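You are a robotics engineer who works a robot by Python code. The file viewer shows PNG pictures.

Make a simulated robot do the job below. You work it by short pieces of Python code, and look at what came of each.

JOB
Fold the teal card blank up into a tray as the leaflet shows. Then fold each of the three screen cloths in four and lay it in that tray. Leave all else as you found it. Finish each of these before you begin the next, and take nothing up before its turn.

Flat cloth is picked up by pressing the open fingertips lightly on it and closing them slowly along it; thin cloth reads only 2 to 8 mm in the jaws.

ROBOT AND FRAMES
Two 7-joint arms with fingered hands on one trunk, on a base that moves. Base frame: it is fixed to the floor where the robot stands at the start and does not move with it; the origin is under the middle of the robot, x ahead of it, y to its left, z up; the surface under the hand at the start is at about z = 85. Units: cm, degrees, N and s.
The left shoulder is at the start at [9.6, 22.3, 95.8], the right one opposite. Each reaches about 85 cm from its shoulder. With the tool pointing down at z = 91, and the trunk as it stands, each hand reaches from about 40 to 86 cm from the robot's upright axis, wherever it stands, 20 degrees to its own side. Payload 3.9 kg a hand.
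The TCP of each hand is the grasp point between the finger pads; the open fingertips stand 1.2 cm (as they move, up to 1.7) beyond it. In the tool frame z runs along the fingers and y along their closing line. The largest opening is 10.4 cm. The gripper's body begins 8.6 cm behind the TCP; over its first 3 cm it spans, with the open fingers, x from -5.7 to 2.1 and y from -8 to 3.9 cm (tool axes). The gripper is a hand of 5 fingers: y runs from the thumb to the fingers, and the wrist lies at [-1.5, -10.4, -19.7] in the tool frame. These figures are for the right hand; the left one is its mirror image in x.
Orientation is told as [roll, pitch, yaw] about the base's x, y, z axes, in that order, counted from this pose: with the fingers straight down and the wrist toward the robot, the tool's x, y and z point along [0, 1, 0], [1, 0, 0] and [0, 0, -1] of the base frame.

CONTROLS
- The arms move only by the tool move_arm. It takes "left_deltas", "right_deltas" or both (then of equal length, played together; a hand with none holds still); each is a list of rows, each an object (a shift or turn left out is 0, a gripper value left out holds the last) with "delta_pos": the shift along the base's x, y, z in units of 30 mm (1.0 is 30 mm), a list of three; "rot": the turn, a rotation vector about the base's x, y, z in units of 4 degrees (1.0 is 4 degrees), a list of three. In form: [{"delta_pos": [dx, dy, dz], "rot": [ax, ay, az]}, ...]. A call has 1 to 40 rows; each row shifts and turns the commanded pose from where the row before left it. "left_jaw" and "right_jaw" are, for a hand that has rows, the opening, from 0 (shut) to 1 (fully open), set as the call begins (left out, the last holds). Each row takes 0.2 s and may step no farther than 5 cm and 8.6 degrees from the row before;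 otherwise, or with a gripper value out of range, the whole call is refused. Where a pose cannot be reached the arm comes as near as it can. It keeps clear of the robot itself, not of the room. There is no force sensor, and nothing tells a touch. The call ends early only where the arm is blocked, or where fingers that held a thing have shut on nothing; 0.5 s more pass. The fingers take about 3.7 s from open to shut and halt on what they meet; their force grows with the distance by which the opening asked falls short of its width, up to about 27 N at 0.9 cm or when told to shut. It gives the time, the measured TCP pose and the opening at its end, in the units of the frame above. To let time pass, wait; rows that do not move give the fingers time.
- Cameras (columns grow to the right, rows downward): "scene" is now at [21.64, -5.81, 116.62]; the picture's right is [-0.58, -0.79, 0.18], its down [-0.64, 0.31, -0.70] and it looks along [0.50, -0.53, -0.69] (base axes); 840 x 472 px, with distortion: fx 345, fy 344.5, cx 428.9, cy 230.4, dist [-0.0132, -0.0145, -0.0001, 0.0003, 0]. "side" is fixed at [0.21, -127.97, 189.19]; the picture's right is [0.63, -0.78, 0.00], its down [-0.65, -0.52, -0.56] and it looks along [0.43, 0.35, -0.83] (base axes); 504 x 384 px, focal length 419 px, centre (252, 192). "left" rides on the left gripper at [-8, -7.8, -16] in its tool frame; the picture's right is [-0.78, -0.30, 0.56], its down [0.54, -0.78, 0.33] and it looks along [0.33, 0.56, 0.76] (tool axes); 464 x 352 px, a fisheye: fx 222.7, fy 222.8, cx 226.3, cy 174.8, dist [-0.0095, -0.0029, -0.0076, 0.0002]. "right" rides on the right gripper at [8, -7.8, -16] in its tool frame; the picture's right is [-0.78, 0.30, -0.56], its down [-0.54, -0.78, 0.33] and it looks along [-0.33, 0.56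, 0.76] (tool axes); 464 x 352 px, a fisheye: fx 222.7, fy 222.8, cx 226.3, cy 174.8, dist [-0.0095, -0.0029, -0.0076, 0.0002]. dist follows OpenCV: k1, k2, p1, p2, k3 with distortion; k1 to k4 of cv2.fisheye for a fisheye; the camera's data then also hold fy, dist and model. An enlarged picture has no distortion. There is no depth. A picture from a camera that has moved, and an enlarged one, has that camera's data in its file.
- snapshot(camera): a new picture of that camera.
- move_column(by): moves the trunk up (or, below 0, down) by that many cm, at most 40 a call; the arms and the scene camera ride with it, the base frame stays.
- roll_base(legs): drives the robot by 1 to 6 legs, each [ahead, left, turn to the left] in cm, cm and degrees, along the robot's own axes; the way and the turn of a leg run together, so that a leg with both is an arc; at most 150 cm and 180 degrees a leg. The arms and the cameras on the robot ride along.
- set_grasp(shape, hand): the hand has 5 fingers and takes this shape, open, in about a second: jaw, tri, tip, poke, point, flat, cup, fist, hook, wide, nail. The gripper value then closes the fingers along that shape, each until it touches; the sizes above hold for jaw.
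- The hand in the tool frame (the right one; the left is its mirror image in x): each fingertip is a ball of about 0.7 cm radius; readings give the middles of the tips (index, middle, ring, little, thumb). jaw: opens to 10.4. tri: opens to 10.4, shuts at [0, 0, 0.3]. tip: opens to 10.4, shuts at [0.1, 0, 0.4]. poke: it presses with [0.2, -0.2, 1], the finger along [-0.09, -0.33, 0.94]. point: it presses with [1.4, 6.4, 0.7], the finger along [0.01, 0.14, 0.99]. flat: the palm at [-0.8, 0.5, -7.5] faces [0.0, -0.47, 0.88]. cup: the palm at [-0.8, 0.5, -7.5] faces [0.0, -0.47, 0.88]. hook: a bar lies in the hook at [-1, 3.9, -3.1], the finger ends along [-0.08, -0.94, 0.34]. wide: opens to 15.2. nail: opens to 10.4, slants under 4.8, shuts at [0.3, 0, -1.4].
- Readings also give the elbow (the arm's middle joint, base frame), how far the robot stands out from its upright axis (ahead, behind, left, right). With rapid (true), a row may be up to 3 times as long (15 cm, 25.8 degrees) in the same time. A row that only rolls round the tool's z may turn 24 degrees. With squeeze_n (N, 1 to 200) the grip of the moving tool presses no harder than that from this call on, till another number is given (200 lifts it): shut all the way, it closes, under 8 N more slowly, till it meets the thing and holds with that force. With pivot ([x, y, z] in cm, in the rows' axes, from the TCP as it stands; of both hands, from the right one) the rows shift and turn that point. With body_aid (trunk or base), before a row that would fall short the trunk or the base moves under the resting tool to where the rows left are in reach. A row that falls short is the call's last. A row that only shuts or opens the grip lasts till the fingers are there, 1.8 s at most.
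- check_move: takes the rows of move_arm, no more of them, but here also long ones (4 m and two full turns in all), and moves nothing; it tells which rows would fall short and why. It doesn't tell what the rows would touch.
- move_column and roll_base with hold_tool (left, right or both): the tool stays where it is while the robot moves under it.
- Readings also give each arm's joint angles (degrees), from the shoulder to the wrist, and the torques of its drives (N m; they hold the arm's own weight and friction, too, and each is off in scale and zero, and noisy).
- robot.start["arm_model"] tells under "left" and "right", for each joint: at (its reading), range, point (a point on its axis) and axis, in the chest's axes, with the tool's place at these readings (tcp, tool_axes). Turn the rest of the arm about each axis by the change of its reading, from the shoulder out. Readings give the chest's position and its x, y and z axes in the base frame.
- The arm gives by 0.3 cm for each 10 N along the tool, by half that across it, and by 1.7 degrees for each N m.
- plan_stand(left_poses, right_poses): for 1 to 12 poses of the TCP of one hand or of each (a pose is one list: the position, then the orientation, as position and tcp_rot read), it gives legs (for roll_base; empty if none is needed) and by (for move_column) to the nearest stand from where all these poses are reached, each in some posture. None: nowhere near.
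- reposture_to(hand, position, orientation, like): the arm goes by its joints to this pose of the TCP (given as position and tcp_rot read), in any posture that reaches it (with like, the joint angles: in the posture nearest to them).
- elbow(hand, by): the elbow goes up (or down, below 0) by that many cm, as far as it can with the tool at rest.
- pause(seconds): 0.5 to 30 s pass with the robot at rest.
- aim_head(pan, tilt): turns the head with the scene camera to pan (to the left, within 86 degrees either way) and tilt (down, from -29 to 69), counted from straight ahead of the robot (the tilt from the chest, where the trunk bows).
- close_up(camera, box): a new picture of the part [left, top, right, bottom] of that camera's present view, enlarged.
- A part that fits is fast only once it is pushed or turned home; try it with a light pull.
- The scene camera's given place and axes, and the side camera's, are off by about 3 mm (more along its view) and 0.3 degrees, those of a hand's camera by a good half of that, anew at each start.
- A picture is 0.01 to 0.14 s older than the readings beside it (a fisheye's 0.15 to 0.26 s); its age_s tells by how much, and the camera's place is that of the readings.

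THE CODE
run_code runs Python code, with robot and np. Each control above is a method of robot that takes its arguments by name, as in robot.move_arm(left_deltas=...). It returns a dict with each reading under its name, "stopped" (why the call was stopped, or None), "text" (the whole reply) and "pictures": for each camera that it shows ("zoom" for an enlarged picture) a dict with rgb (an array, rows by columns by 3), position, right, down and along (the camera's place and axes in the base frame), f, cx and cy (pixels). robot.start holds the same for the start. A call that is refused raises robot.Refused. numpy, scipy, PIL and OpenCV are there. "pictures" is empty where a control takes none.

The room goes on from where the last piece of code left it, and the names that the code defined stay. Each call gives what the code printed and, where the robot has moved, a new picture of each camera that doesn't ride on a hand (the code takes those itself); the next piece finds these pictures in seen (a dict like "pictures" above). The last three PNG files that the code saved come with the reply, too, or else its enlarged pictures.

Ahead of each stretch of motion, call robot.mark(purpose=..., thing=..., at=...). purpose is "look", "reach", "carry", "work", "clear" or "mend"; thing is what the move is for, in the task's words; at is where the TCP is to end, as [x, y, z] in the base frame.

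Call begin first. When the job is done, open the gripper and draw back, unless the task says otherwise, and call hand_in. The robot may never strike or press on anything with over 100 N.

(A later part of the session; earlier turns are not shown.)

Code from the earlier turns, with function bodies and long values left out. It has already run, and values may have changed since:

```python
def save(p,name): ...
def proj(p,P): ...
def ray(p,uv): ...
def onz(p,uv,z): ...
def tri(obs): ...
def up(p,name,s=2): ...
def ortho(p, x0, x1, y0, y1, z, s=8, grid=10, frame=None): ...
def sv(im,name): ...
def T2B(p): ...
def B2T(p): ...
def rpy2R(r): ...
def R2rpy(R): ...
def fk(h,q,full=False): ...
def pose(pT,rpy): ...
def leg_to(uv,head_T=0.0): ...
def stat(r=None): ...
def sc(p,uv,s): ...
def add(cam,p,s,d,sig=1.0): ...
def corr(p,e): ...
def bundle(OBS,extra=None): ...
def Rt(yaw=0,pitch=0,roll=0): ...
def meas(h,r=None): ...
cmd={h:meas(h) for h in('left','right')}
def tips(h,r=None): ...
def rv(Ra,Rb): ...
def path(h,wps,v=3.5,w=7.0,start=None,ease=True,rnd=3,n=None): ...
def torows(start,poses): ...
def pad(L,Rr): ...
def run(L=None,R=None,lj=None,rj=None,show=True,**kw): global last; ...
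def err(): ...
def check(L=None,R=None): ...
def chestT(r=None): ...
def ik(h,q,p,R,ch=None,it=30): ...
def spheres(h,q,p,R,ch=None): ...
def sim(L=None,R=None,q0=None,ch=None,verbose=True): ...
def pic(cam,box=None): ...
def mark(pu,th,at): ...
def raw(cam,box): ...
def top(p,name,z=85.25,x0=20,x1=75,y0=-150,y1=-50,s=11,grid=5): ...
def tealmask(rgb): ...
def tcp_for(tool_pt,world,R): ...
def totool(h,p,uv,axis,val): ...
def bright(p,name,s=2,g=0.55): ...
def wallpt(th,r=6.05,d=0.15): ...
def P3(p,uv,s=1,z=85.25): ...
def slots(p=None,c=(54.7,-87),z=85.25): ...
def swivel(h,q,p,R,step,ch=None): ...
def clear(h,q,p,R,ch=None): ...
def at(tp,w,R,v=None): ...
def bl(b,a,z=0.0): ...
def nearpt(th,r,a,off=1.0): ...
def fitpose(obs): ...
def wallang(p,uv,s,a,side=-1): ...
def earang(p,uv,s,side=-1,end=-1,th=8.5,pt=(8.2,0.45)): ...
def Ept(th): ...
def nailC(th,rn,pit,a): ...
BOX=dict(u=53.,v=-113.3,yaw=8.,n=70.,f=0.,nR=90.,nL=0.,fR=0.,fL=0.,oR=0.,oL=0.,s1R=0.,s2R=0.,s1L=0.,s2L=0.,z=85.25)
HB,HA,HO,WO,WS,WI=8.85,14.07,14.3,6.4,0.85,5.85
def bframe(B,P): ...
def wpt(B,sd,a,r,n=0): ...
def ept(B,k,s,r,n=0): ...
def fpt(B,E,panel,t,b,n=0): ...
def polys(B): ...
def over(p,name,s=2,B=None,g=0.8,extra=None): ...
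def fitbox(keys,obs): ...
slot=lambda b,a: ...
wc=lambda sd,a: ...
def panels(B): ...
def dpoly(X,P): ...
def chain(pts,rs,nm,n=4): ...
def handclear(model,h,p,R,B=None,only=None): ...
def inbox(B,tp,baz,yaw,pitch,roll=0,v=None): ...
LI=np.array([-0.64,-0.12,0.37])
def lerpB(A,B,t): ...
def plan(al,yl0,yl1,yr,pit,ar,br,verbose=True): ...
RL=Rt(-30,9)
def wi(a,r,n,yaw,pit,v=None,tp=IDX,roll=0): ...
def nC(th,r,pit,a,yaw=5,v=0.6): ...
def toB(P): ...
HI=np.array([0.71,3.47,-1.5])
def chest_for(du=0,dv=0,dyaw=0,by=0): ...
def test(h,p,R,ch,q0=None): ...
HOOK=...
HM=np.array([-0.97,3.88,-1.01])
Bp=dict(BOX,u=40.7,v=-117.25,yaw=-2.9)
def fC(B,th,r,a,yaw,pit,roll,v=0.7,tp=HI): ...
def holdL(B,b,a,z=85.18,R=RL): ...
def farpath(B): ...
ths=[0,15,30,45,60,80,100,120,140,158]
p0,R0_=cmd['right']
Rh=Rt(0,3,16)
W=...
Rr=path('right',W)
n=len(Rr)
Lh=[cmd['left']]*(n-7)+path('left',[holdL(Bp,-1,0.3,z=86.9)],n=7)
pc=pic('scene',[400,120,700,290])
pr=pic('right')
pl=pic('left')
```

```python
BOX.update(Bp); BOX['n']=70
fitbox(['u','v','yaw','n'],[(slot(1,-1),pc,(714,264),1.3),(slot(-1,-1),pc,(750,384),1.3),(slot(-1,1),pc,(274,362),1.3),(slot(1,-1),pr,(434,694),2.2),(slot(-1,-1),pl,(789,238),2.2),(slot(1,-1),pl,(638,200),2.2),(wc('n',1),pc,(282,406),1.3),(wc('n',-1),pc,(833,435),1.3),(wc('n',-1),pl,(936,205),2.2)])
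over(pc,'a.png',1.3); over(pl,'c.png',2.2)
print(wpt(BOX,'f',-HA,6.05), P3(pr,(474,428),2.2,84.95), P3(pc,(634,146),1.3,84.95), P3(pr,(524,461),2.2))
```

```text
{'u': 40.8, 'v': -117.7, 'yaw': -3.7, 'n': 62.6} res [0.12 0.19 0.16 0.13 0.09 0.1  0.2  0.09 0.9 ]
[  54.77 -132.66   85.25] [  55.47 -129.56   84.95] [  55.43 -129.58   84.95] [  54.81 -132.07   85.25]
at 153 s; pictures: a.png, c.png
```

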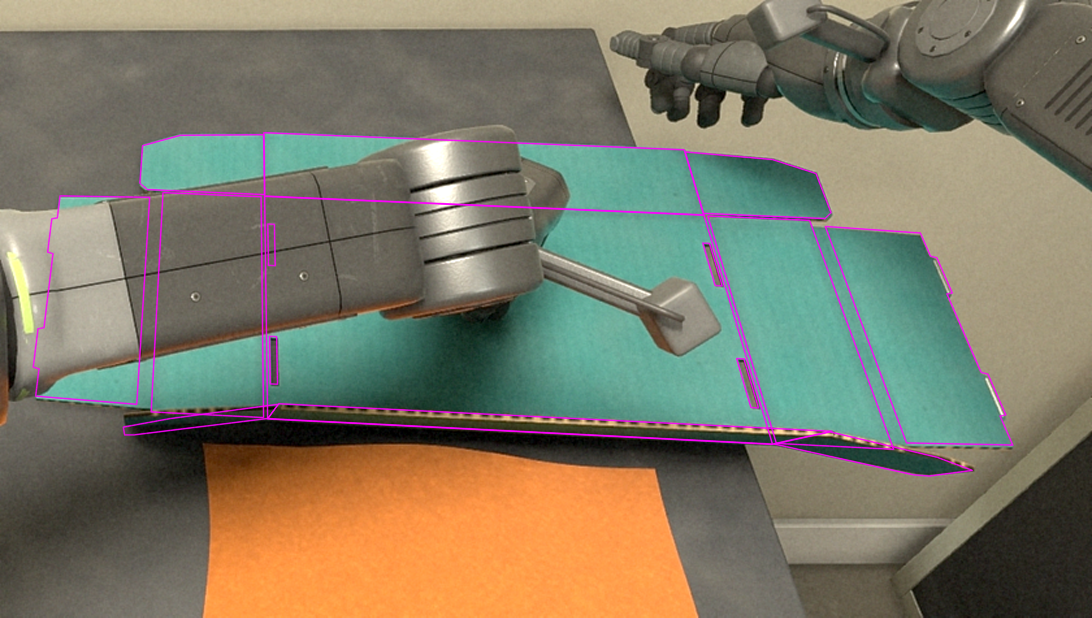

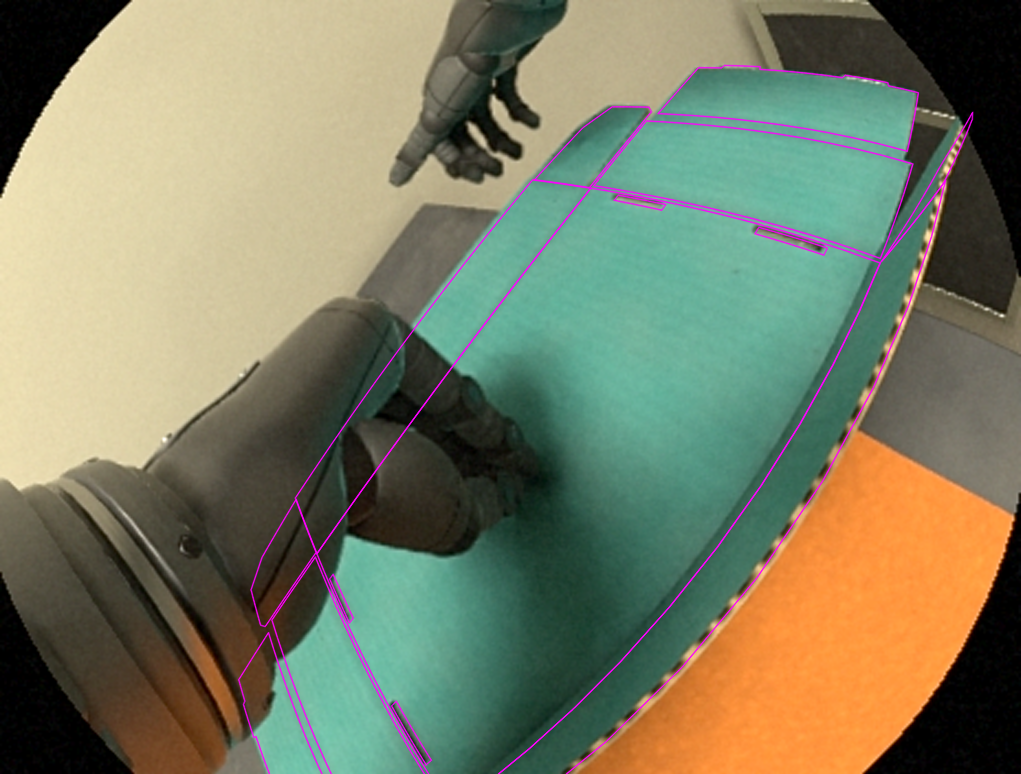

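```python
B=BOX
aa=toB([54,-130.65,85])[0][1]; print(aa)
Rh=Rt(0,3,14)
W=[at(HI,(56.3,-130.7,83.75),Rh,1.6),at(HI,(55.9,-130.7,83.7),Rh,0.6),at(HI,(53.7,-130.65,83.8),Rh,0.8),
   fC(B,3,4.8,aa,3.7,3,14,0.5),fC(B,15,4.7,aa+0.1,3.7,3,14,0.6),fC(B,30,4.6,aa+0.5,4,3,14,0.7),fC(B,45,4.6,aa+2.0,4,3,13,0.9)]
Rr=path('right',W)
Lh=path('left',[holdL(B,-1,0.5,z=86.1)+(0.6,),holdL(B,-1,0.5,z=85.1)+(0.3,)])
sim(Lh,Rr); check(Lh,Rr)
for p,R in Rr[:12]: print(R@HI+p,handclear(HOOK,'right',p,R,B))
```

```text
-12.115707066073089
16 rows {'left -ikerr': (-0.0, 15, ''), 'left elbowbend': (47.6, 6, ''), 'left limit': (7.1, 6, 2), 'left leaflet': (4.8, 0, 'upper'), 'left wall': (25.6, 3, 'palm'), 'left table': (6.8, 6, 'palm'), 'right -ikerr': (-0.0, 15, ''), 'right elbowbend': (30.6, 2, ''), 'right limit': (28.6, 2, 4), 'right leaflet': (44.0, 15, 'cam'), 'right wall': (13.6, 0, 'palm'), 'right table': (7.3, 13, 'palm'), 'arms': (7.3, 6, ('palm', 'cam'))}
   left end q [ 67 -16 -92  48  33 -45  55] elbow [ 15.63 -82.45 109.81]
   right end q [  79   46 -105   58  103  -24   10] elbow [  10.72 -138.57  116.8 ]
every row is in reach
left fingertips at the last pose, as now bent (base frame): [[23.2, -145.8, 84.8], [24.8, -144.8, 84.9], [26.0, -143.9, 85.3], [27.3, -142.9, 86.5], [23.6, -144.7, 85.0]]
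right fingertips at the last pose, as now bent (base frame): [[30.5, -161.2, 88.2], [30.3, -162.9, 87.1], [29.0, -164.4, 87.2], [27.3, -166.0, 88.2], [33.2, -158.5, 91.7]]
[  56.39 -130.7    87.3 ] {'f': (1.7, 'ring0.0'), 'fR': (1.52, 'ring0.0')}
[  56.36 -130.7    86.29] {'f': (1.18, 'idx0.0'), 'fR': (1.04, 'lit0.0')}
[  56.27 -130.7    84.94] {'f': (0.78, 'idx0.0'), 'fR': (0.73, 'lit0.0')}
[  55.97 -130.7    84.08] {'f': (0.96, 'idx0.0'), 'fR': (0.94, 'lit0.0')}
[  55.43 -130.69   83.73] {'f': (0.98, 'idx0.3'), 'fR': (0.94, 'lit0.3')}
[  54.7  -130.67   83.75] {'f': (0.59, 'idx0.7'), 'fR': (0.55, 'lit0.7')}
[  54.12 -130.66   83.88] {'f': (0.18, 'idx0.7'), 'fR': (0.1, 'lit1.3')}
[  53.78 -130.64   84.16] {'f': (-0.2, 'idx1.0'), 'fR': (-0.27, 'lit1.0')}
[  53.68 -130.61   84.61] {'f': (-0.6, 'idx0.7'), 'fR': (-0.58, 'lit0.7')}
[  53.65 -130.56   85.14] {'f': (-0.57, 'idx0.3'), 'fR': (-0.59, 'lit0.3')}
[  53.57 -130.44   85.72] {'f': (-0.55, 'mid0.3'), 'fR': (-0.61, 'ring0.7')}
[  53.44 -130.22   86.3 ] {'f': (-0.43, 'mid0.0'), 'fR': (-0.45, 'ring0.0')}
at 153 s; pictures: scene, side
```

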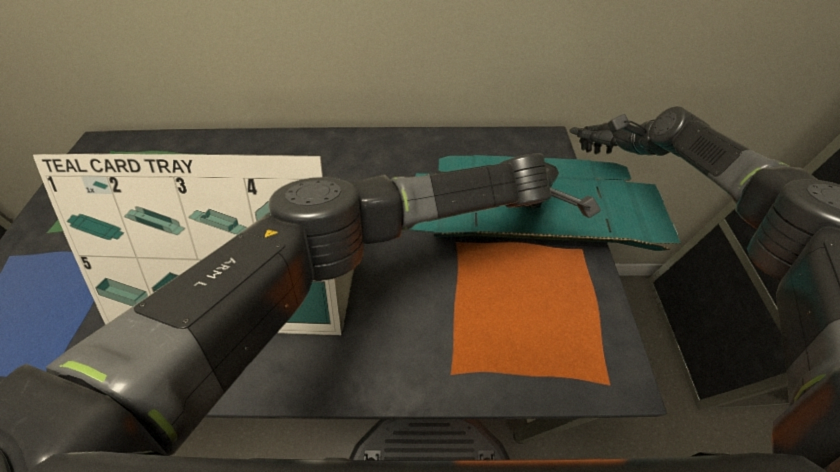

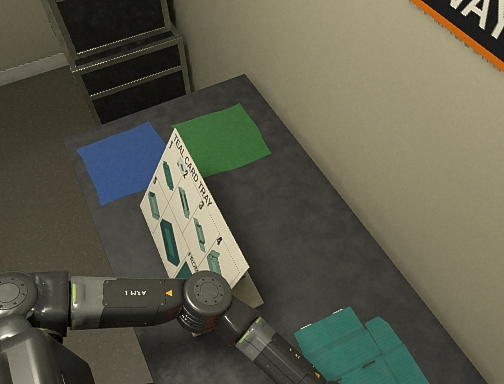

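```python
mark('work','teal card blank',Rr[-1][0])
run(Lh,Rr)
Bq=dict(BOX,f=42)
pc=pic('scene',[400,120,700,290]); over(pc,'a.png',1.3,B=Bq); pr=pic('right'); over(pr,'b.png',2.2,B=Bq); pl=pic('left'); over(pl,'c.png',2.2,B=Bq)
print(toB(tips('right')))
```

```text
t 157.1 chest [-16.72 -94.17 122.22]
  left [  40.21 -116.72   86.25] err [ 0.   -0.14  1.15] [ 0.02 -0.36 -0.31] w 0.19 elb [ 15.82 -81.84 110.2 ] q [ 68 -15 -91  50  33 -46  55] tq [ 8.29 -0.27  0.07  0.97]
  right [  49.33 -129.18   85.86] err [-0.18 -0.23 -0.19] [ 0.4   0.7  -0.46] w 4.0 elb [  10.69 -138.48  117.1 ] q [  80   46 -107   58  104  -24   11] tq [20.29 -0.76  7.38  1.66]
[[ 12.43 -10.35   2.51]
 [ 12.97 -11.88   1.54]
 [ 12.48 -13.85   1.52]
 [ 11.72 -16.08   2.49]
 [ 13.65  -6.8    6.08]]
at 157 s; pictures: scene, side, a.png, b.png, c.png
```

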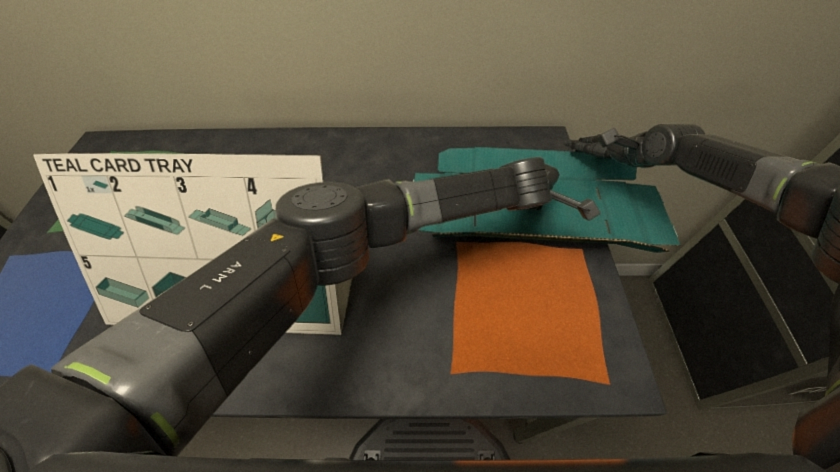

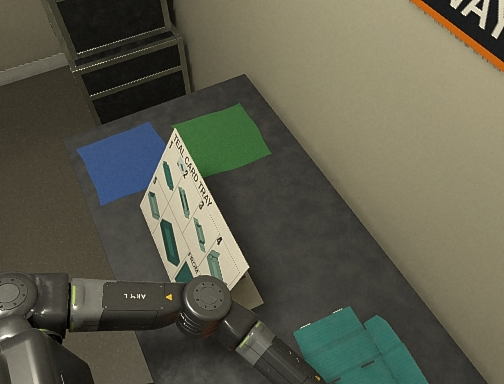

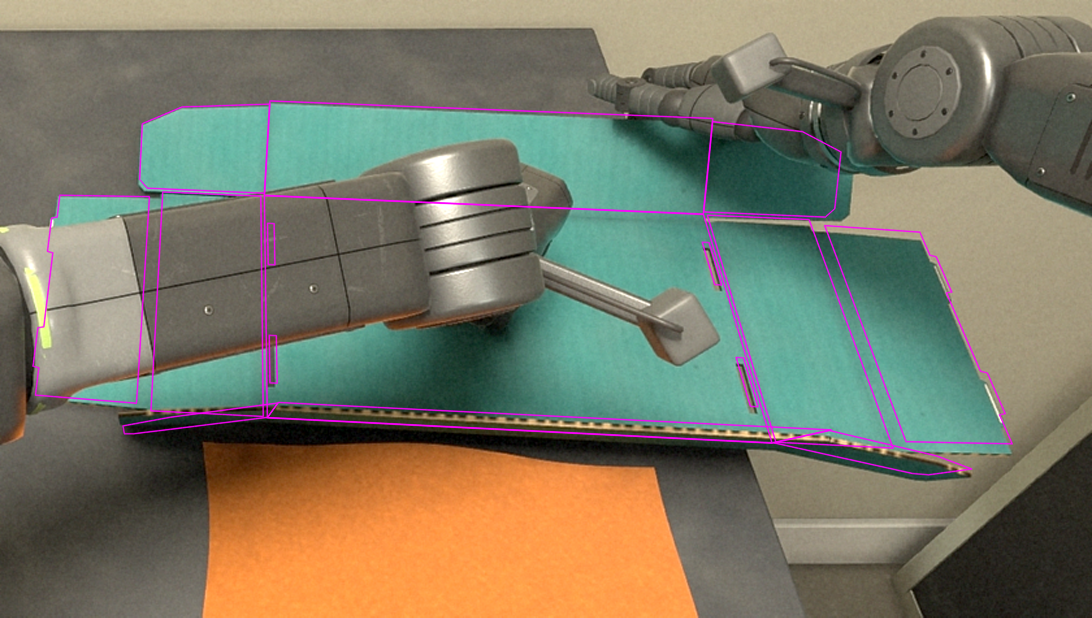

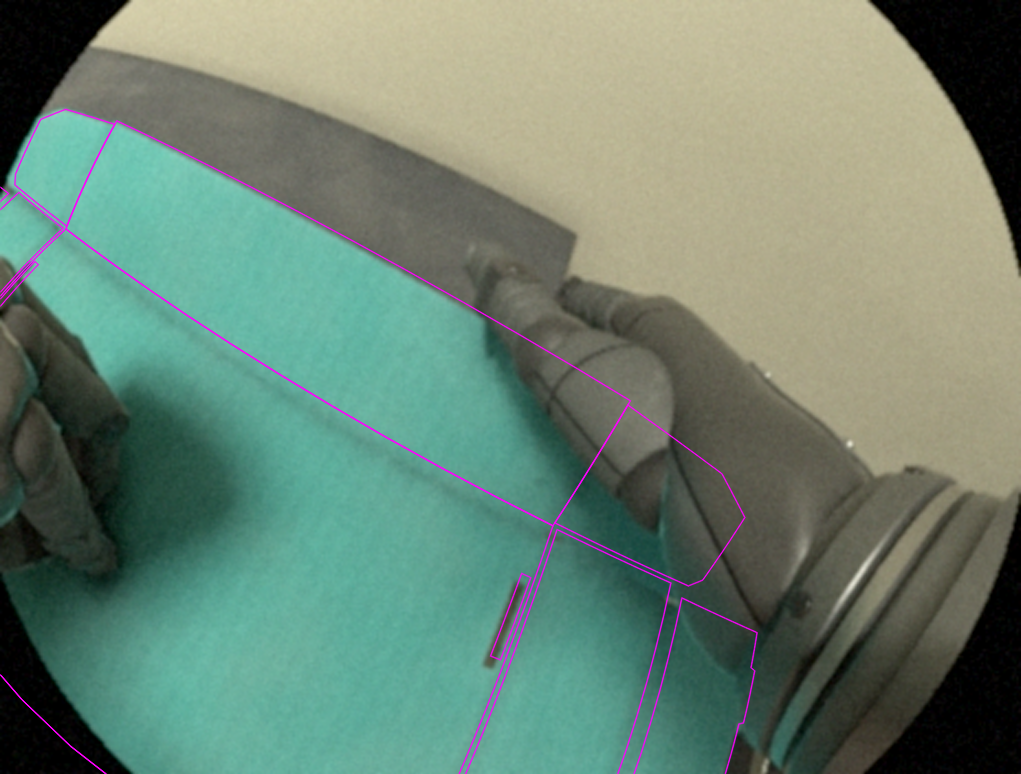

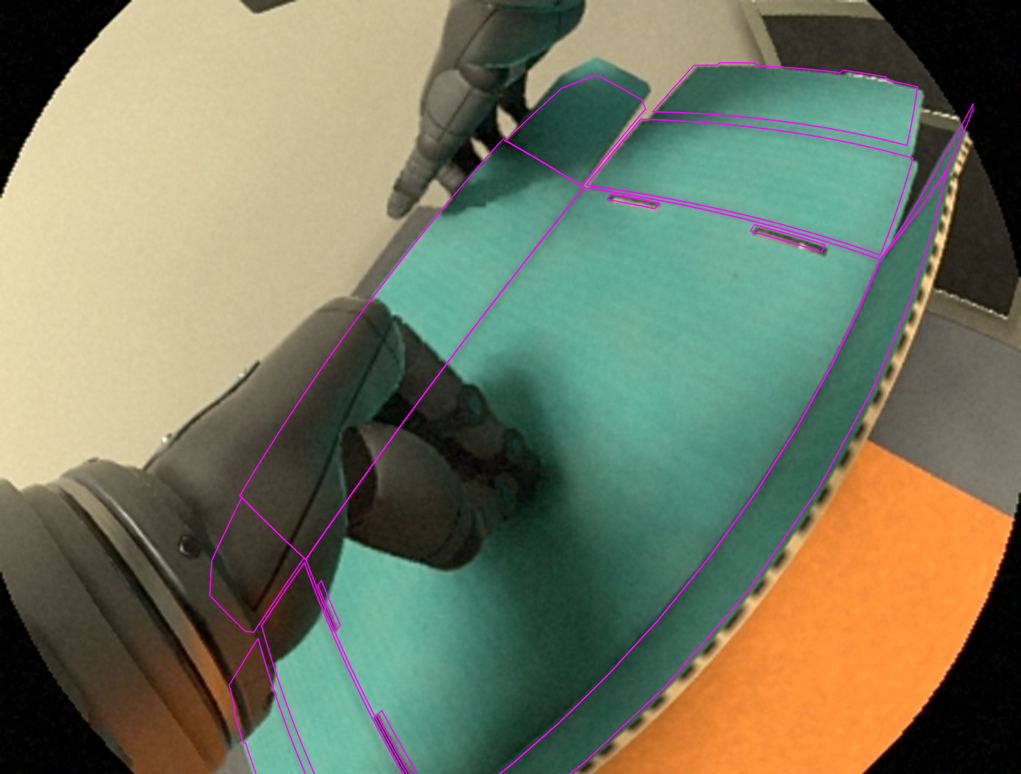

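```python
BOX['u']-=0.2; BOX['v']+=0.05; B=BOX
ths=[55,68,82,100,120,140,160]
W=[fC(B,55,5.0,-8.4,7,3,12,0.9),fC(B,68,5.2,-7.0,8,3,12,0.9),fC(B,82,5.35,-6.6,8,3,11),fC(B,100,5.4,-6.6,8,3,11),fC(B,120,5.4,-6.8,8,3,11),fC(B,140,5.4,-7,8,3,11),fC(B,160,5.4,-7,8,3,11)]
for th,w in zip(ths,W):
    Bq=dict(B,f=min(th,148)); X=np.array([HI,HM,[-2.82,3.29,-1.48],[-4.76,2.58,-2.9]])@w[1].T+w[0]
    o=wpt(Bq,'f',0,0); er=wpt(Bq,'f',0,1)-o; en=wpt(Bq,'f',0,0,1)-o; ea=wpt(Bq,'f',1,0)-o
    print(th,w[0],handclear(HOOK,'right',w[0],w[1],Bq),'r',(X-o)@er,'n',(X-o)@en,'a',(X-o)@ea)
Rr=path('right',W)
sim(None,Rr); check(None,Rr)
# finger to finger clearance: left closed jaw model
JAWS=[]
for t,k,m in (([0.6,0.7,0.4],[0.6,3.6,-3],[0.4,2.1,-6.5]),([-1.1,0.7,0.4],[-1.1,3.9,-2.8],[-1.2,2.3,-6.3]),([-2.7,0.8,0],[-2.8,3.6,-3],[-2.9,2.1,-6.5]),([-4.2,1,-1.2],[-4.4,3,-3.8],[-4.5,1.4,-7.2]),([0,-0.8,0.3],[0.5,-3.2,-4],[1.0,-4,-9.5])):
    for s in np.linspace(0,1,5): JAWS.append((np.array(t)+(np.array(k)-t)*s,0.65+0.35*s,'d')); JAWS.append((np.array(k)+(np.array(m)-k)*s,1.0+(0.9*s if k[1]<0 else 0),'p'))
JAWS+=[(np.array([x,0.3,-8.6]),1.6,'palm') for x in(-3,-1,1)]+[(np.array([-1.5,-3.5,-11.5]),3.5,'palm')]
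def hh(mL,pL,mR,pR):
    A=np.array([c*[-1,1,1] for c,r,n in mL])@pL[1].T+pL[0];Bb=np.array([c for c,r,n in mR])@pR[1].T+pR[0]
    D=np.linalg.norm(A[:,None]-Bb[None],axis=2)-np.array([r for c,r,n in mL])[:,None]-np.array([r for c,r,n in mR])[None]; i,j=np.unravel_index(D.argmin(),D.shape); return round(D.min(),1),mL[i][2],mR[j][2]
print([hh(JAWS,meas('left'),HOOK,x) for x in Rr[::3]+[Rr[-1]]]); print(handclear(JAWS,'left',*meas('left'),dict(B,f=150)))
```

```text
55 [  49.16 -127.37   87.02] {'f': (0.03, 'lit0.0'), 'fR': (0.02, 'lit0.0')} r [5.   4.71 4.54 5.03] n [-0.92 -1.9  -1.59 -0.64] a [ -8.4   -9.87 -11.84 -14.11]
68 [  48.44 -125.98   87.93] {'f': (0.13, 'lit0.0'), 'fR': (0.93, 'lit0.0')} r [5.2  4.7  4.62 5.33] n [-0.92 -1.84 -1.52 -0.75] a [ -7.    -8.46 -10.43 -12.71]
82 [  47.33 -125.54   88.63] {'f': (0.15, 'lit0.0'), 'fR': (1.3, 'lit0.0')} r [5.35 4.67 4.7  5.62] n [-0.92 -1.69 -1.35 -0.77] a [ -6.6   -8.08 -10.05 -12.31]
100 [  45.64 -125.43   88.94] {'f': (0.24, 'lit0.0'), 'fR': (1.34, 'lit0.0')} r [5.4  4.52 4.65 5.7 ] n [-0.92 -1.44 -1.13 -0.86] a [ -6.6   -8.08 -10.05 -12.31]
120 [  43.76 -125.51   88.6 ] {'f': (0.24, 'ring0.0'), 'fR': (1.22, 'lit0.0')} r [5.4  4.39 4.62 5.7 ] n [-0.92 -1.11 -0.86 -0.96] a [ -6.8   -8.28 -10.25 -12.51]
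140 [  42.11 -125.6    87.64] {'f': (-0.02, 'ring0.0'), 'fR': (1.11, 'lit0.0')} r [5.4  4.39 4.69 5.67] n [-0.92 -0.75 -0.6  -1.06] a [ -7.    -8.48 -10.45 -12.71]
160 [  40.9  -125.53   86.17] {'base': (1.31, 'mid0.0'), 'f': (-0.66, 'mid0.3'), 'fR': (0.74, 'lit0.0')} r [5.47 4.5  4.81 5.72] n [0.22 0.53 0.64 0.04] a [ -7.    -8.48 -10.45 -12.71]
19 rows {'right -ikerr': (-0.0, 18, ''), 'right elbowbend': (58.4, 0, ''), 'right limit': (29.2, 14, 3), 'right leaflet': (39.0, 16, 'cam'), 'right wall': (17.1, 0, 'palm'), 'right table': (7.2, 18, 'palm'), 'arms': (0.9, 18, ('cam', 'cam'))}
   right end q [  87   57 -117   87   66  -20   48] elbow [   6.31 -142.85  120.03]
every row is in reach
right fingertips at the last pose, as now bent (base frame): [[24.0, -154.4, 88.2], [23.9, -156.1, 87.3], [22.7, -157.7, 87.4], [21.1, -159.4, 88.5], [26.5, -151.4, 91.6]]
[(np.float64(9.2), 'p', 'th1.8'), (np.float64(8.0), 'p', 'th1.8'), (np.float64(6.9), 'p', 'th1.8'), (np.float64(5.7), 'p', 'th1.2'), (np.float64(4.3), 'p', 'th1.0'), (np.float64(2.9), 'p', 'th1.0'), (np.float64(2.0), 'p', 'th0.8'), (np.float64(2.0), 'p', 'th0.8')]
{'base': (-0.08, 'd'), 'f': (-0.02, 'd')}
at 157 s; pictures: scene, side
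```

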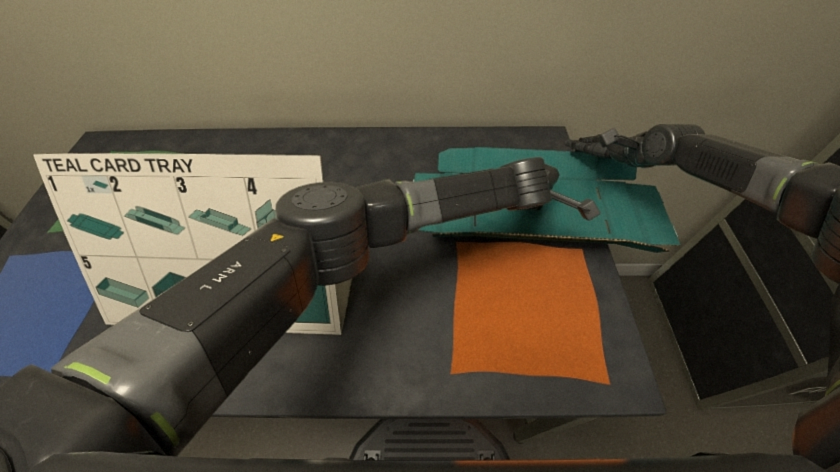

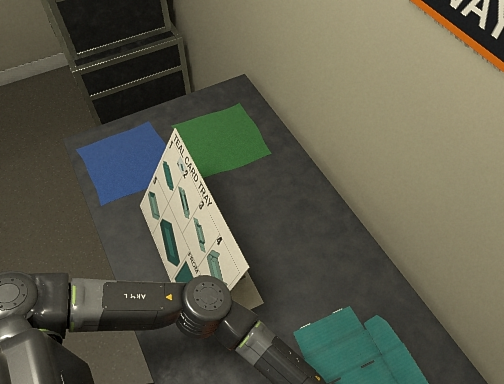

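```python
W=[fC(B,55,5.0,-8.4,9,3,12,0.9),fC(B,68,5.2,-6.9,12,3,12,0.9),fC(B,82,5.35,-6.5,12,3,12),fC(B,98,5.4,-6.5,12,3,12),fC(B,114,5.4,-6.6,12,3,12)]
Rr=path('right',W)
mark('work','teal card blank',Rr[-1][0])
run(None,Rr)
Bq=dict(BOX,f=108)
pc=pic('scene',[400,120,700,290]); over(pc,'a.png',1.3,B=Bq); pr=pic('right'); over(pr,'b.png',2.2,B=Bq); pl=pic('left'); over(pl,'c.png',2.2,B=Bq)
print(toB(tips('right')));print(toB(tips('left')))
```

```text
t 160.4 chest [-16.77 -94.06 122.19]
  left [  40.2  -116.81   86.32] err [-0.01 -0.23  1.22] [-0.17 -0.48 -0.42] w 0.19 elb [ 15.77 -81.97 110.2 ] q [ 68 -15 -91  50  33 -46  55] tq [ 7.64  0.59 -0.2   0.84]
  right [  44.45 -125.52   89.  ] err [0.08 0.03 0.24] [ 0.11 -0.08 -0.27] w 4.0 elb [   7.86 -141.53  120.3 ] q [  88   54 -113   78   92  -23   20] tq [14.37  1.43  5.27  0.38]
[[  7.51  -6.5    5.68]
 [  8.14  -8.02   4.76]
 [  7.93 -10.04   4.77]
 [  7.34 -12.33   5.81]
 [  8.02  -2.81   9.2 ]]
[[-0.86  0.11  0.71]
 [ 0.22  1.84  0.89]
 [ 1.09  3.08  1.12]
 [ 1.85  4.42  2.38]
 [-0.53  1.08  1.51]]
at 160 s; pictures: scene, side, a.png, b.png, c.png
```

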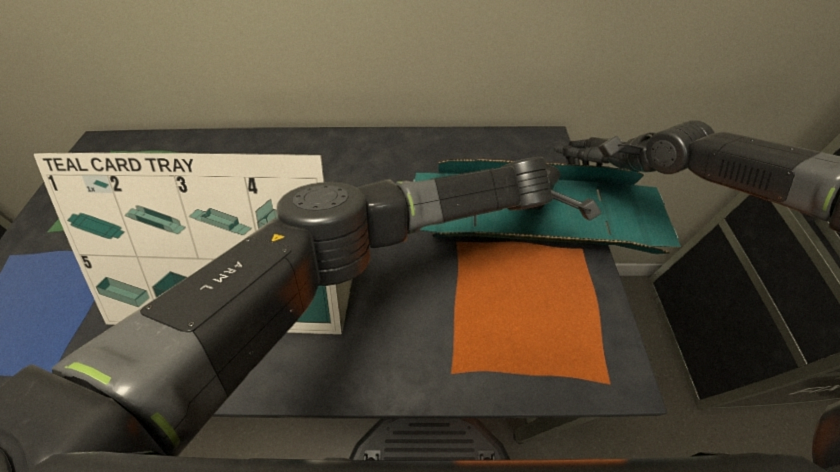

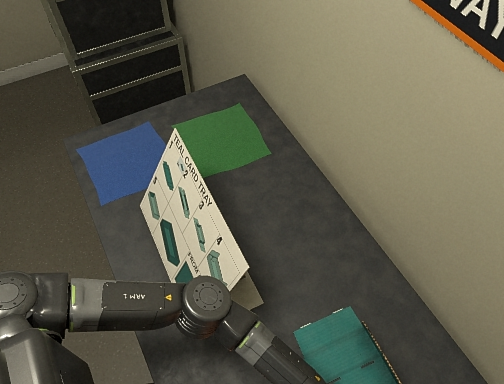

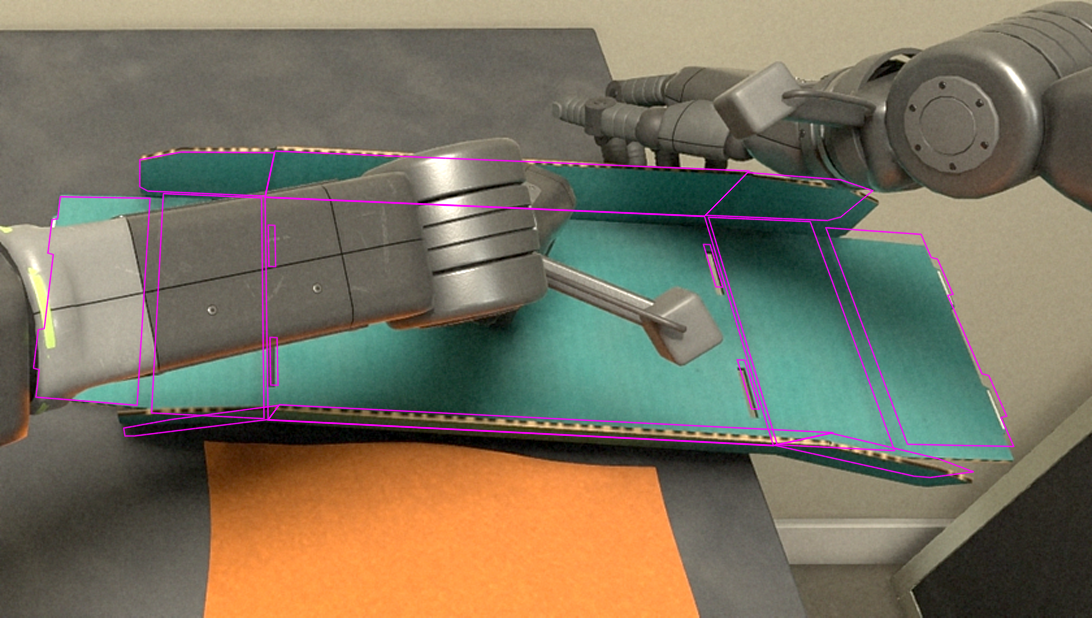

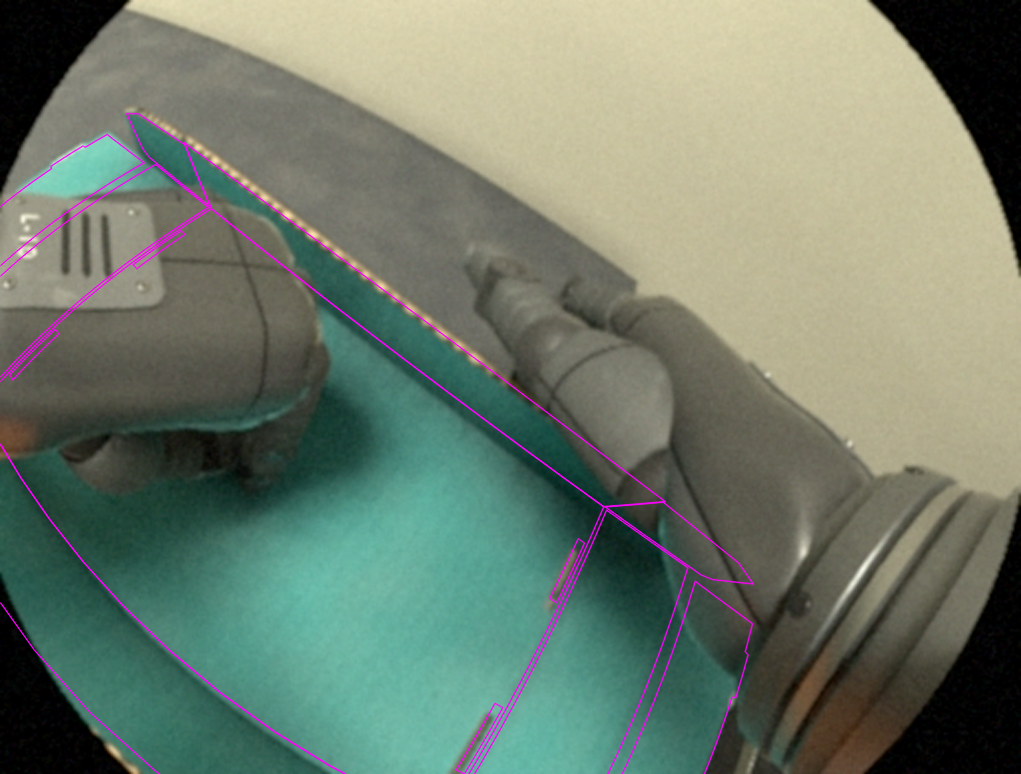

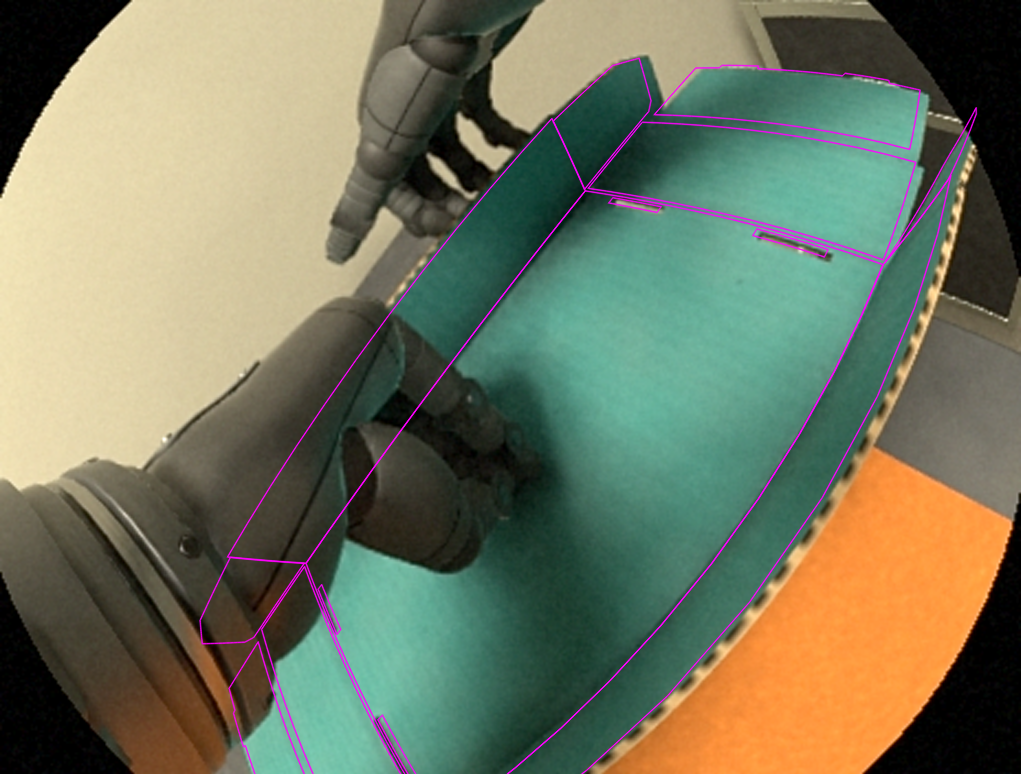

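```python
BOX['u']-=0.15; BOX['yaw']-=0.6; B=BOX
W=[fC(B,128,5.2,-6.8,12,3,12,0.6),fC(B,144,5.2,-7.0,12,3,12,0.6),fC(B,159,5.2,-7.1,12,3,12,0.5)]
Rr=path('right',W); sim(None,Rr)
mark('work','teal card blank',Rr[-1][0])
run(None,Rr)
Bq=dict(BOX,f=148)
pc=pic('scene',[400,120,700,290]); over(pc,'a.png',1.3,B=Bq); pr=pic('right'); over(pr,'b.png',2.2,B=Bq); pl=pic('left'); over(pl,'c.png',2.2,B=Bq)
print(toB(tips('right')));print(toB(tips('left')))
```

```text
10 rows {'right -ikerr': (-0.0, 9, ''), 'right elbowbend': (77.6, 0, ''), 'right limit': (30.9, 9, 3), 'right leaflet': (40.2, 9, 'cam'), 'right wall': (21.7, 0, 'palm'), 'right table': (7.1, 9, 'palm'), 'arms': (1.4, 9, ('cam', 'cam'))}
   right end q [  86   58 -116   84   82  -19   30] elbow [   6.09 -142.84  119.77]
t 162.9 chest [-16.89 -93.95 122.43]
  left [  40.14 -116.78   86.33] err [-0.07 -0.2   1.23] [-0.34 -0.38 -0.26] w 0.36 elb [ 15.72 -82.1  110.3 ] q [ 68 -16 -91  49  33 -45  55] tq [8.21 0.61 0.03 0.37]
  right [  41.58 -125.64   87.51] err [0.64 0.21 1.33] [ 0.12 -1.6   0.12] w 3.98 elb [   6.04 -142.85  120.4 ] q [  87   58 -116   85   80  -18   32] tq [ 3.4   2.54 -1.9   1.85]
[[  4.58  -6.82   4.35]
 [  5.75  -8.29   3.39]
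 [  5.48 -10.29   3.48]
 [  4.61 -12.5    4.45]
 [  5.22  -3.07   7.81]]
[[-0.57  0.29  0.84]
 [ 0.29  1.88  0.9 ]
 [ 1.14  3.13  1.12]
 [ 1.88  4.48  2.38]
 [-0.75  1.47  1.2 ]]
at 163 s; pictures: scene, side, a.png, b.png, c.png
```

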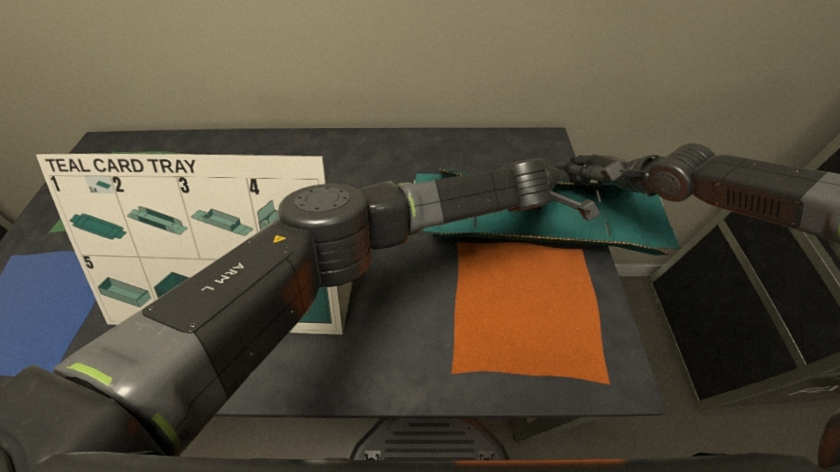

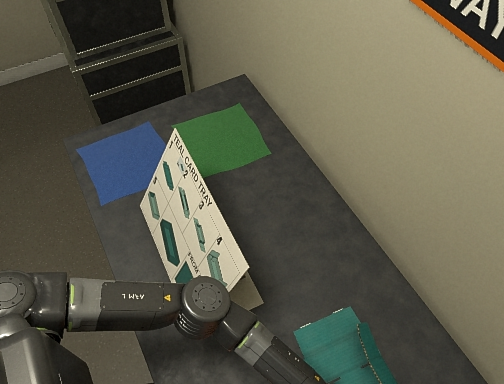

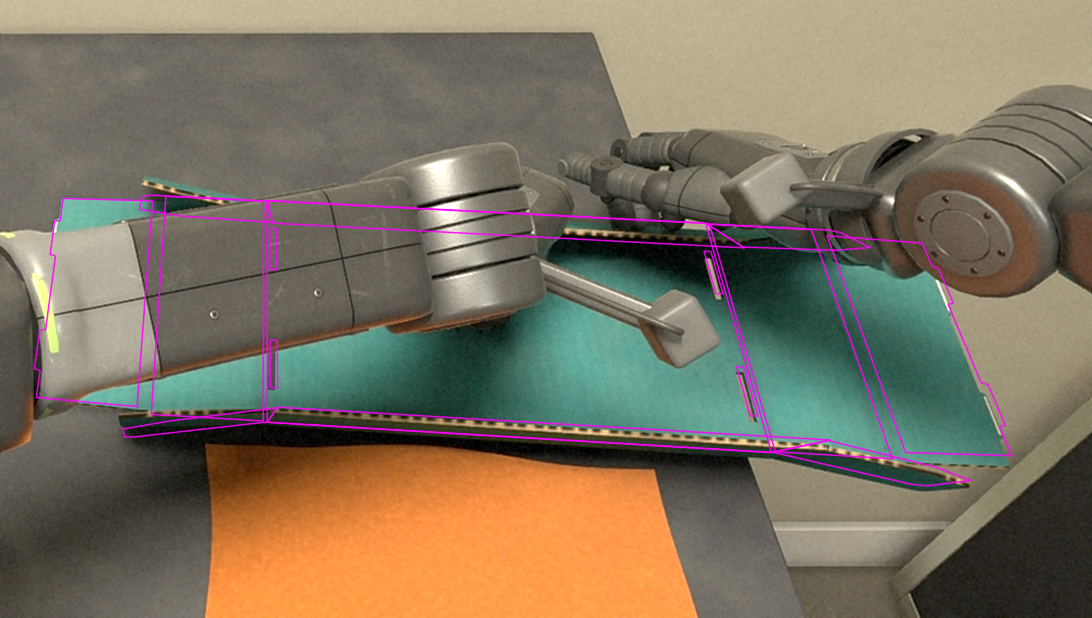

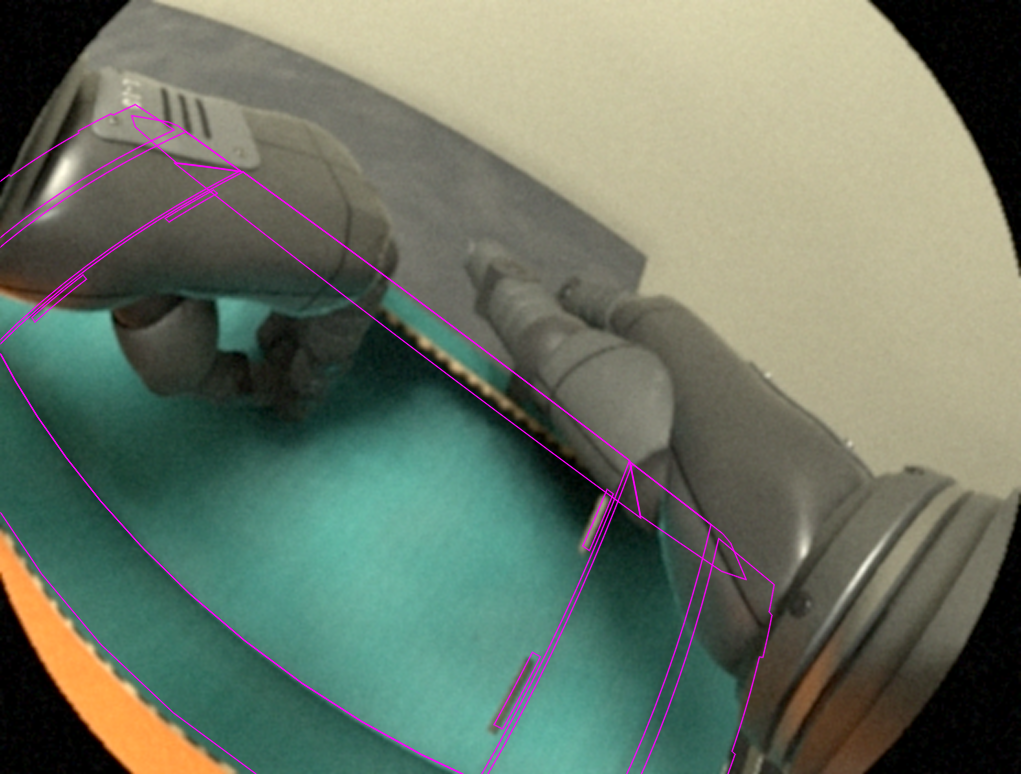

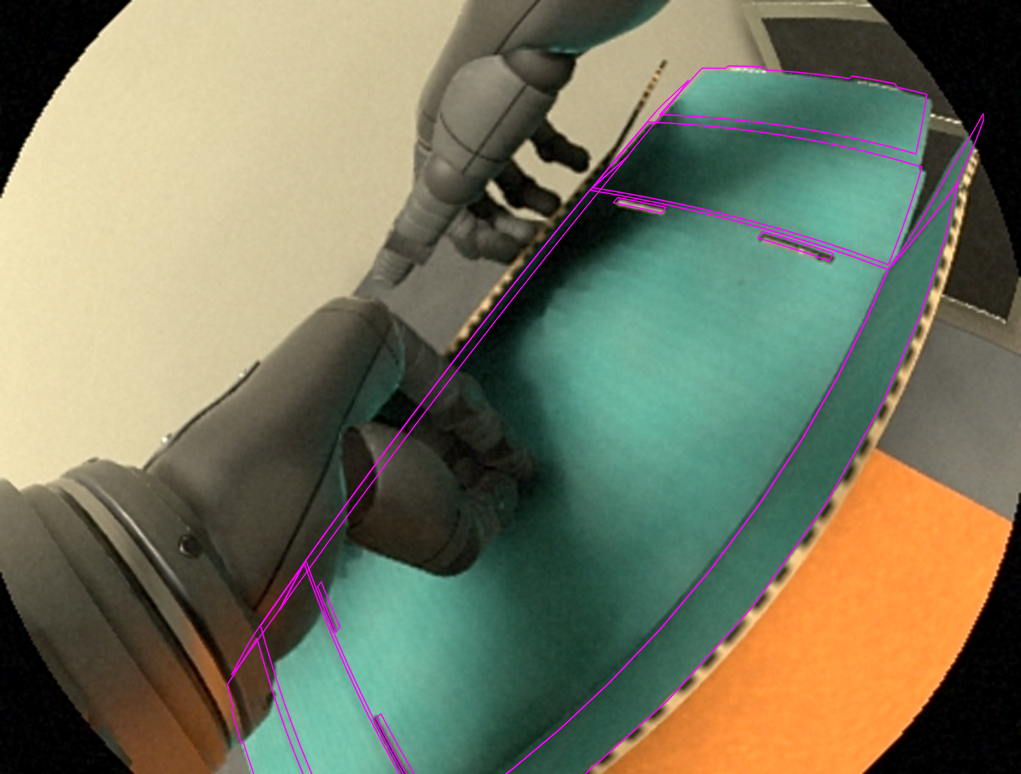

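```python
fitbox(['u','v','yaw'],[(slot(1,-1),pc,(712,277),1.3),(slot(-1,-1),pc,(746,397),1.3),(slot(-1,1),pc,(271,366),1.3),(slot(-1,-1),pl,(795,248),2.2),(slot(1,-1),pl,(640,207),2.2),(slot(1,1),pl,(327,610),2.2)])
B=BOX; BOX['f']=76
HK=np.array([-0.9,5.55,-1.65])   # knuckle of the hook's middle finger
def nK(B,th,r,a,yaw,pit,roll=0,v=0.8):
    Bq=dict(B,n=th); Rm=Rt(B['yaw']+yaw,pit,roll); o=wpt(Bq,'n',0,0); er=wpt(Bq,'n',0,1)-o; en=wpt(Bq,'n',0,0,1)-o
    X=np.array([c-HK for c,rr,n in HOOK if n[:3] in('idx','mid','rin')])@Rm.T; rad=np.array([rr for c,rr,n in HOOK if n[:3] in('idx','mid','rin')])
    ok=(X@er+r<6.2); d=(X@en+rad)[ok].max()
    return at(HK,wpt(Bq,'n',a,r,-0.3-d),Rm,v)
W=[fC(B,140,5.2,-7,12,3,12,1.3),fC(B,115,5.2,-7.2,12,3,12,1.5),fC(B,90,5.4,-7.6,11,3,12,1.5),fC(B,68,6.0,-8.2,10,3,12,1.5),
   inbox(B,HI,[11.5,-9.5,8.6],8,3,12,2),inbox(B,HI,[3,-11.5,9.3],6,10,10,3.2),inbox(B,HK,[-10,-12,10.5],5,28,5,3.2),inbox(B,HK,[-14.5,-9,7.5],5,42,0,2.5),inbox(B,HK,[-13.8,-6.0,4.4],5,45,0,2)]
Rr=path('right',W); n=len(Rr)
Lh=[cmd['left']]*9+path('left',[holdL(B,-0.8,0.5,z=86.9)+(1.0,),holdL(B,2.0,0,z=86.9)+(1.5,),holdL(B,2,0,z=86.2)+(0.6,)])
print(n,len(Lh)); q=sim(Lh,Rr); check(Lh,Rr)
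for i,(p,R) in enumerate(Rr):
    if i>7: print(i,handclear(HOOK,'right',p,R,B),end='')
print()
ths=[63,80,100,120,135,150]
W2=[nK(B,th,r,-5.5,5,pit) for th,r,pit in zip(ths,[4.8,4.9,5.2,5.6,5.9,6.1],[45,45,45,45,45,45])]
for th,w in zip(ths,W2):
    Bq=dict(B,n=min(th,141)); X=np.array([HK,HI,HM,[-2.82,3.29,-1.48],[-4.76,2.58,-2.9]])@w[1].T+w[0]
    o=wpt(Bq,'n',0,0); er=wpt(Bq,'n',0,1)-o; en=wpt(Bq,'n',0,0,1)-o; ea=wpt(Bq,'n',1,0)-o
    print(th,w[0],handclear(HOOK,'right',w[0],w[1],Bq),'r',(X-o)@er,'n',(X-o)@en,hh(JAWS,Lh[-1],HOOK,w))
R2=path('right',W2,start=Rr[-1]); sim([Lh[-1]]*len(R2),R2,q0=q)
print(handclear(JAWS,'left',*Lh[-1],dict(B,n=142)))
```

```text
{'u': 40.2, 'v': -117.5, 'yaw': -4.4} res [0.1  0.15 0.02 0.17 0.05 0.04]
22 16
22 rows {'left -ikerr': (-0.3, 21, ''), 'left elbowbend': (35.0, 21, ''), 'left limit': (2.0, 14, 2), 'left leaflet': (5.4, 10, 'upper'), 'left wall': (23.3, 21, 'palm'), 'left table': (6.8, 0, 'palm'), 'right -ikerr': (-0.0, 21, ''), 'right elbowbend': (66.7, 6, ''), 'right limit': (14.9, 16, 4), 'right leaflet': (32.0, 21, 'cam'), 'right wall': (18.5, 6, 'palm'), 'right table': (0.6, 21, 'wrist'), 'arms': (1.7, 0, ('cam', 'cam'))}
   left end q [ 68 -21 -90  35  39 -40  46] elbow [ 14.62 -84.99 111.06]
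   right end q [  47   66 -115  119  -60  -77  128] elbow [  -2.63 -145.18  111.5 ]
every row is in reach
left fingertips at the last pose, as now bent (base frame): [[25.1, -147.0, 86.0], [26.7, -145.9, 86.1], [28.0, -145.3, 86.4], [29.2, -144.3, 87.6], [25.5, -145.8, 86.4]]
right fingertips at the last pose, as now bent (base frame): [[7.4, -142.9, 88.2], [7.6, -144.9, 88.3], [6.1, -146.3, 88.2], [3.8, -147.2, 88.3], [8.5, -138.8, 91.1]]
8 {'f': (0.99, 'ring0.0'), 'fR': (1.45, 'ring0.0')}9 {'f': (2.09, 'mid0.3'), 'fR': (2.41, 'ring0.7')}10 {}11 {}12 {}13 {}14 {}15 {}16 {'n': (2.13, 'mid0.0')}17 {'n': (2.09, 'mid0.3')}18 {'n': (1.98, 'mid1.0')}19 {'n': (1.64, 'mid1.0')}20 {'n': (1.48, 'mid1.0')}21 {'n': (1.53, 'mid1.0')}
63 [  24.93 -121.13   83.88] {'n': (0.3, 'mid1.3')} r [4.8  4.08 3.67 3.86 4.91] n [-1.23 -3.28 -2.61 -3.17 -4.13] (np.float64(10.0), 'p', 'idx1.7')
80 [  26.21 -121.23   84.78] {'n': (0.3, 'mid1.0')} r [4.9  3.61 3.42 3.43 4.16] n [-1.15 -2.9  -2.14 -2.73 -3.96] (np.float64(8.6), 'p', 'th0.0')
100 [  27.96 -121.36   85.48] {'n': (0.3, 'mid1.0')} r [5.2  3.39 3.47 3.28 3.54] n [-1.15 -2.35 -1.57 -2.14 -3.53] (np.float64(6.8), 'p', 'th0.0')
120 [  29.99 -121.52   85.58] {'n': (0.3, 'mid1.0')} r [5.6  3.48 3.83 3.46 3.23] n [-1.15 -1.66 -0.96 -1.42 -2.82] (np.float64(4.9), 'p', 'th0.0')
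135 [  31.25 -121.62   85.44] {'n': (0.3, 'mid0.0')} r [5.9  3.72 4.24 3.76 3.18] n [-1.57 -1.51 -0.92 -1.27 -2.57] (np.float64(3.8), 'p', 'th0.0')
150 [  32.47 -121.71   84.92] {'base': (2.42, 'ring0.0'), 'n': (-0.44, 'mid0.0')} r [6.33 4.18 4.75 4.24 3.52] n [-1.   -0.71 -0.18 -0.48 -1.71] (np.float64(3.0), 'p', 'th0.0')
15 rows {'left -ikerr': (-0.3, 14, ''), 'left elbowbend': (35.0, 14, ''), 'left limit': (2.0, 0, 2), 'left leaflet': (7.4, 14, 'upper'), 'left wall': (23.3, 14, 'palm'), 'left table': (7.9, 0, 'palm'), 'right -ikerr': (-0.0, 14, ''), 'right elbowbend': (108.9, 14, ''), 'right limit': (25.2, 0, 4), 'right leaflet': (30.9, 14, 'cam'), 'right wall': (40.4, 14, 'palm'), 'right table': (0.2, 2, 'wrist'), 'arms': (5.3, 12, ('cam', 'palm'))}
   left end q [ 68 -21 -90  35  39 -40  46] elbow [ 14.62 -84.99 111.06]
   right end q [  54   61 -110  109  -51  -67  129] elbow [   0.89 -143.7   111.54]
{'base': (-0.12, 'd'), 'n': (1.86, 'p')}
at 163 s; pictures: scene, side
```

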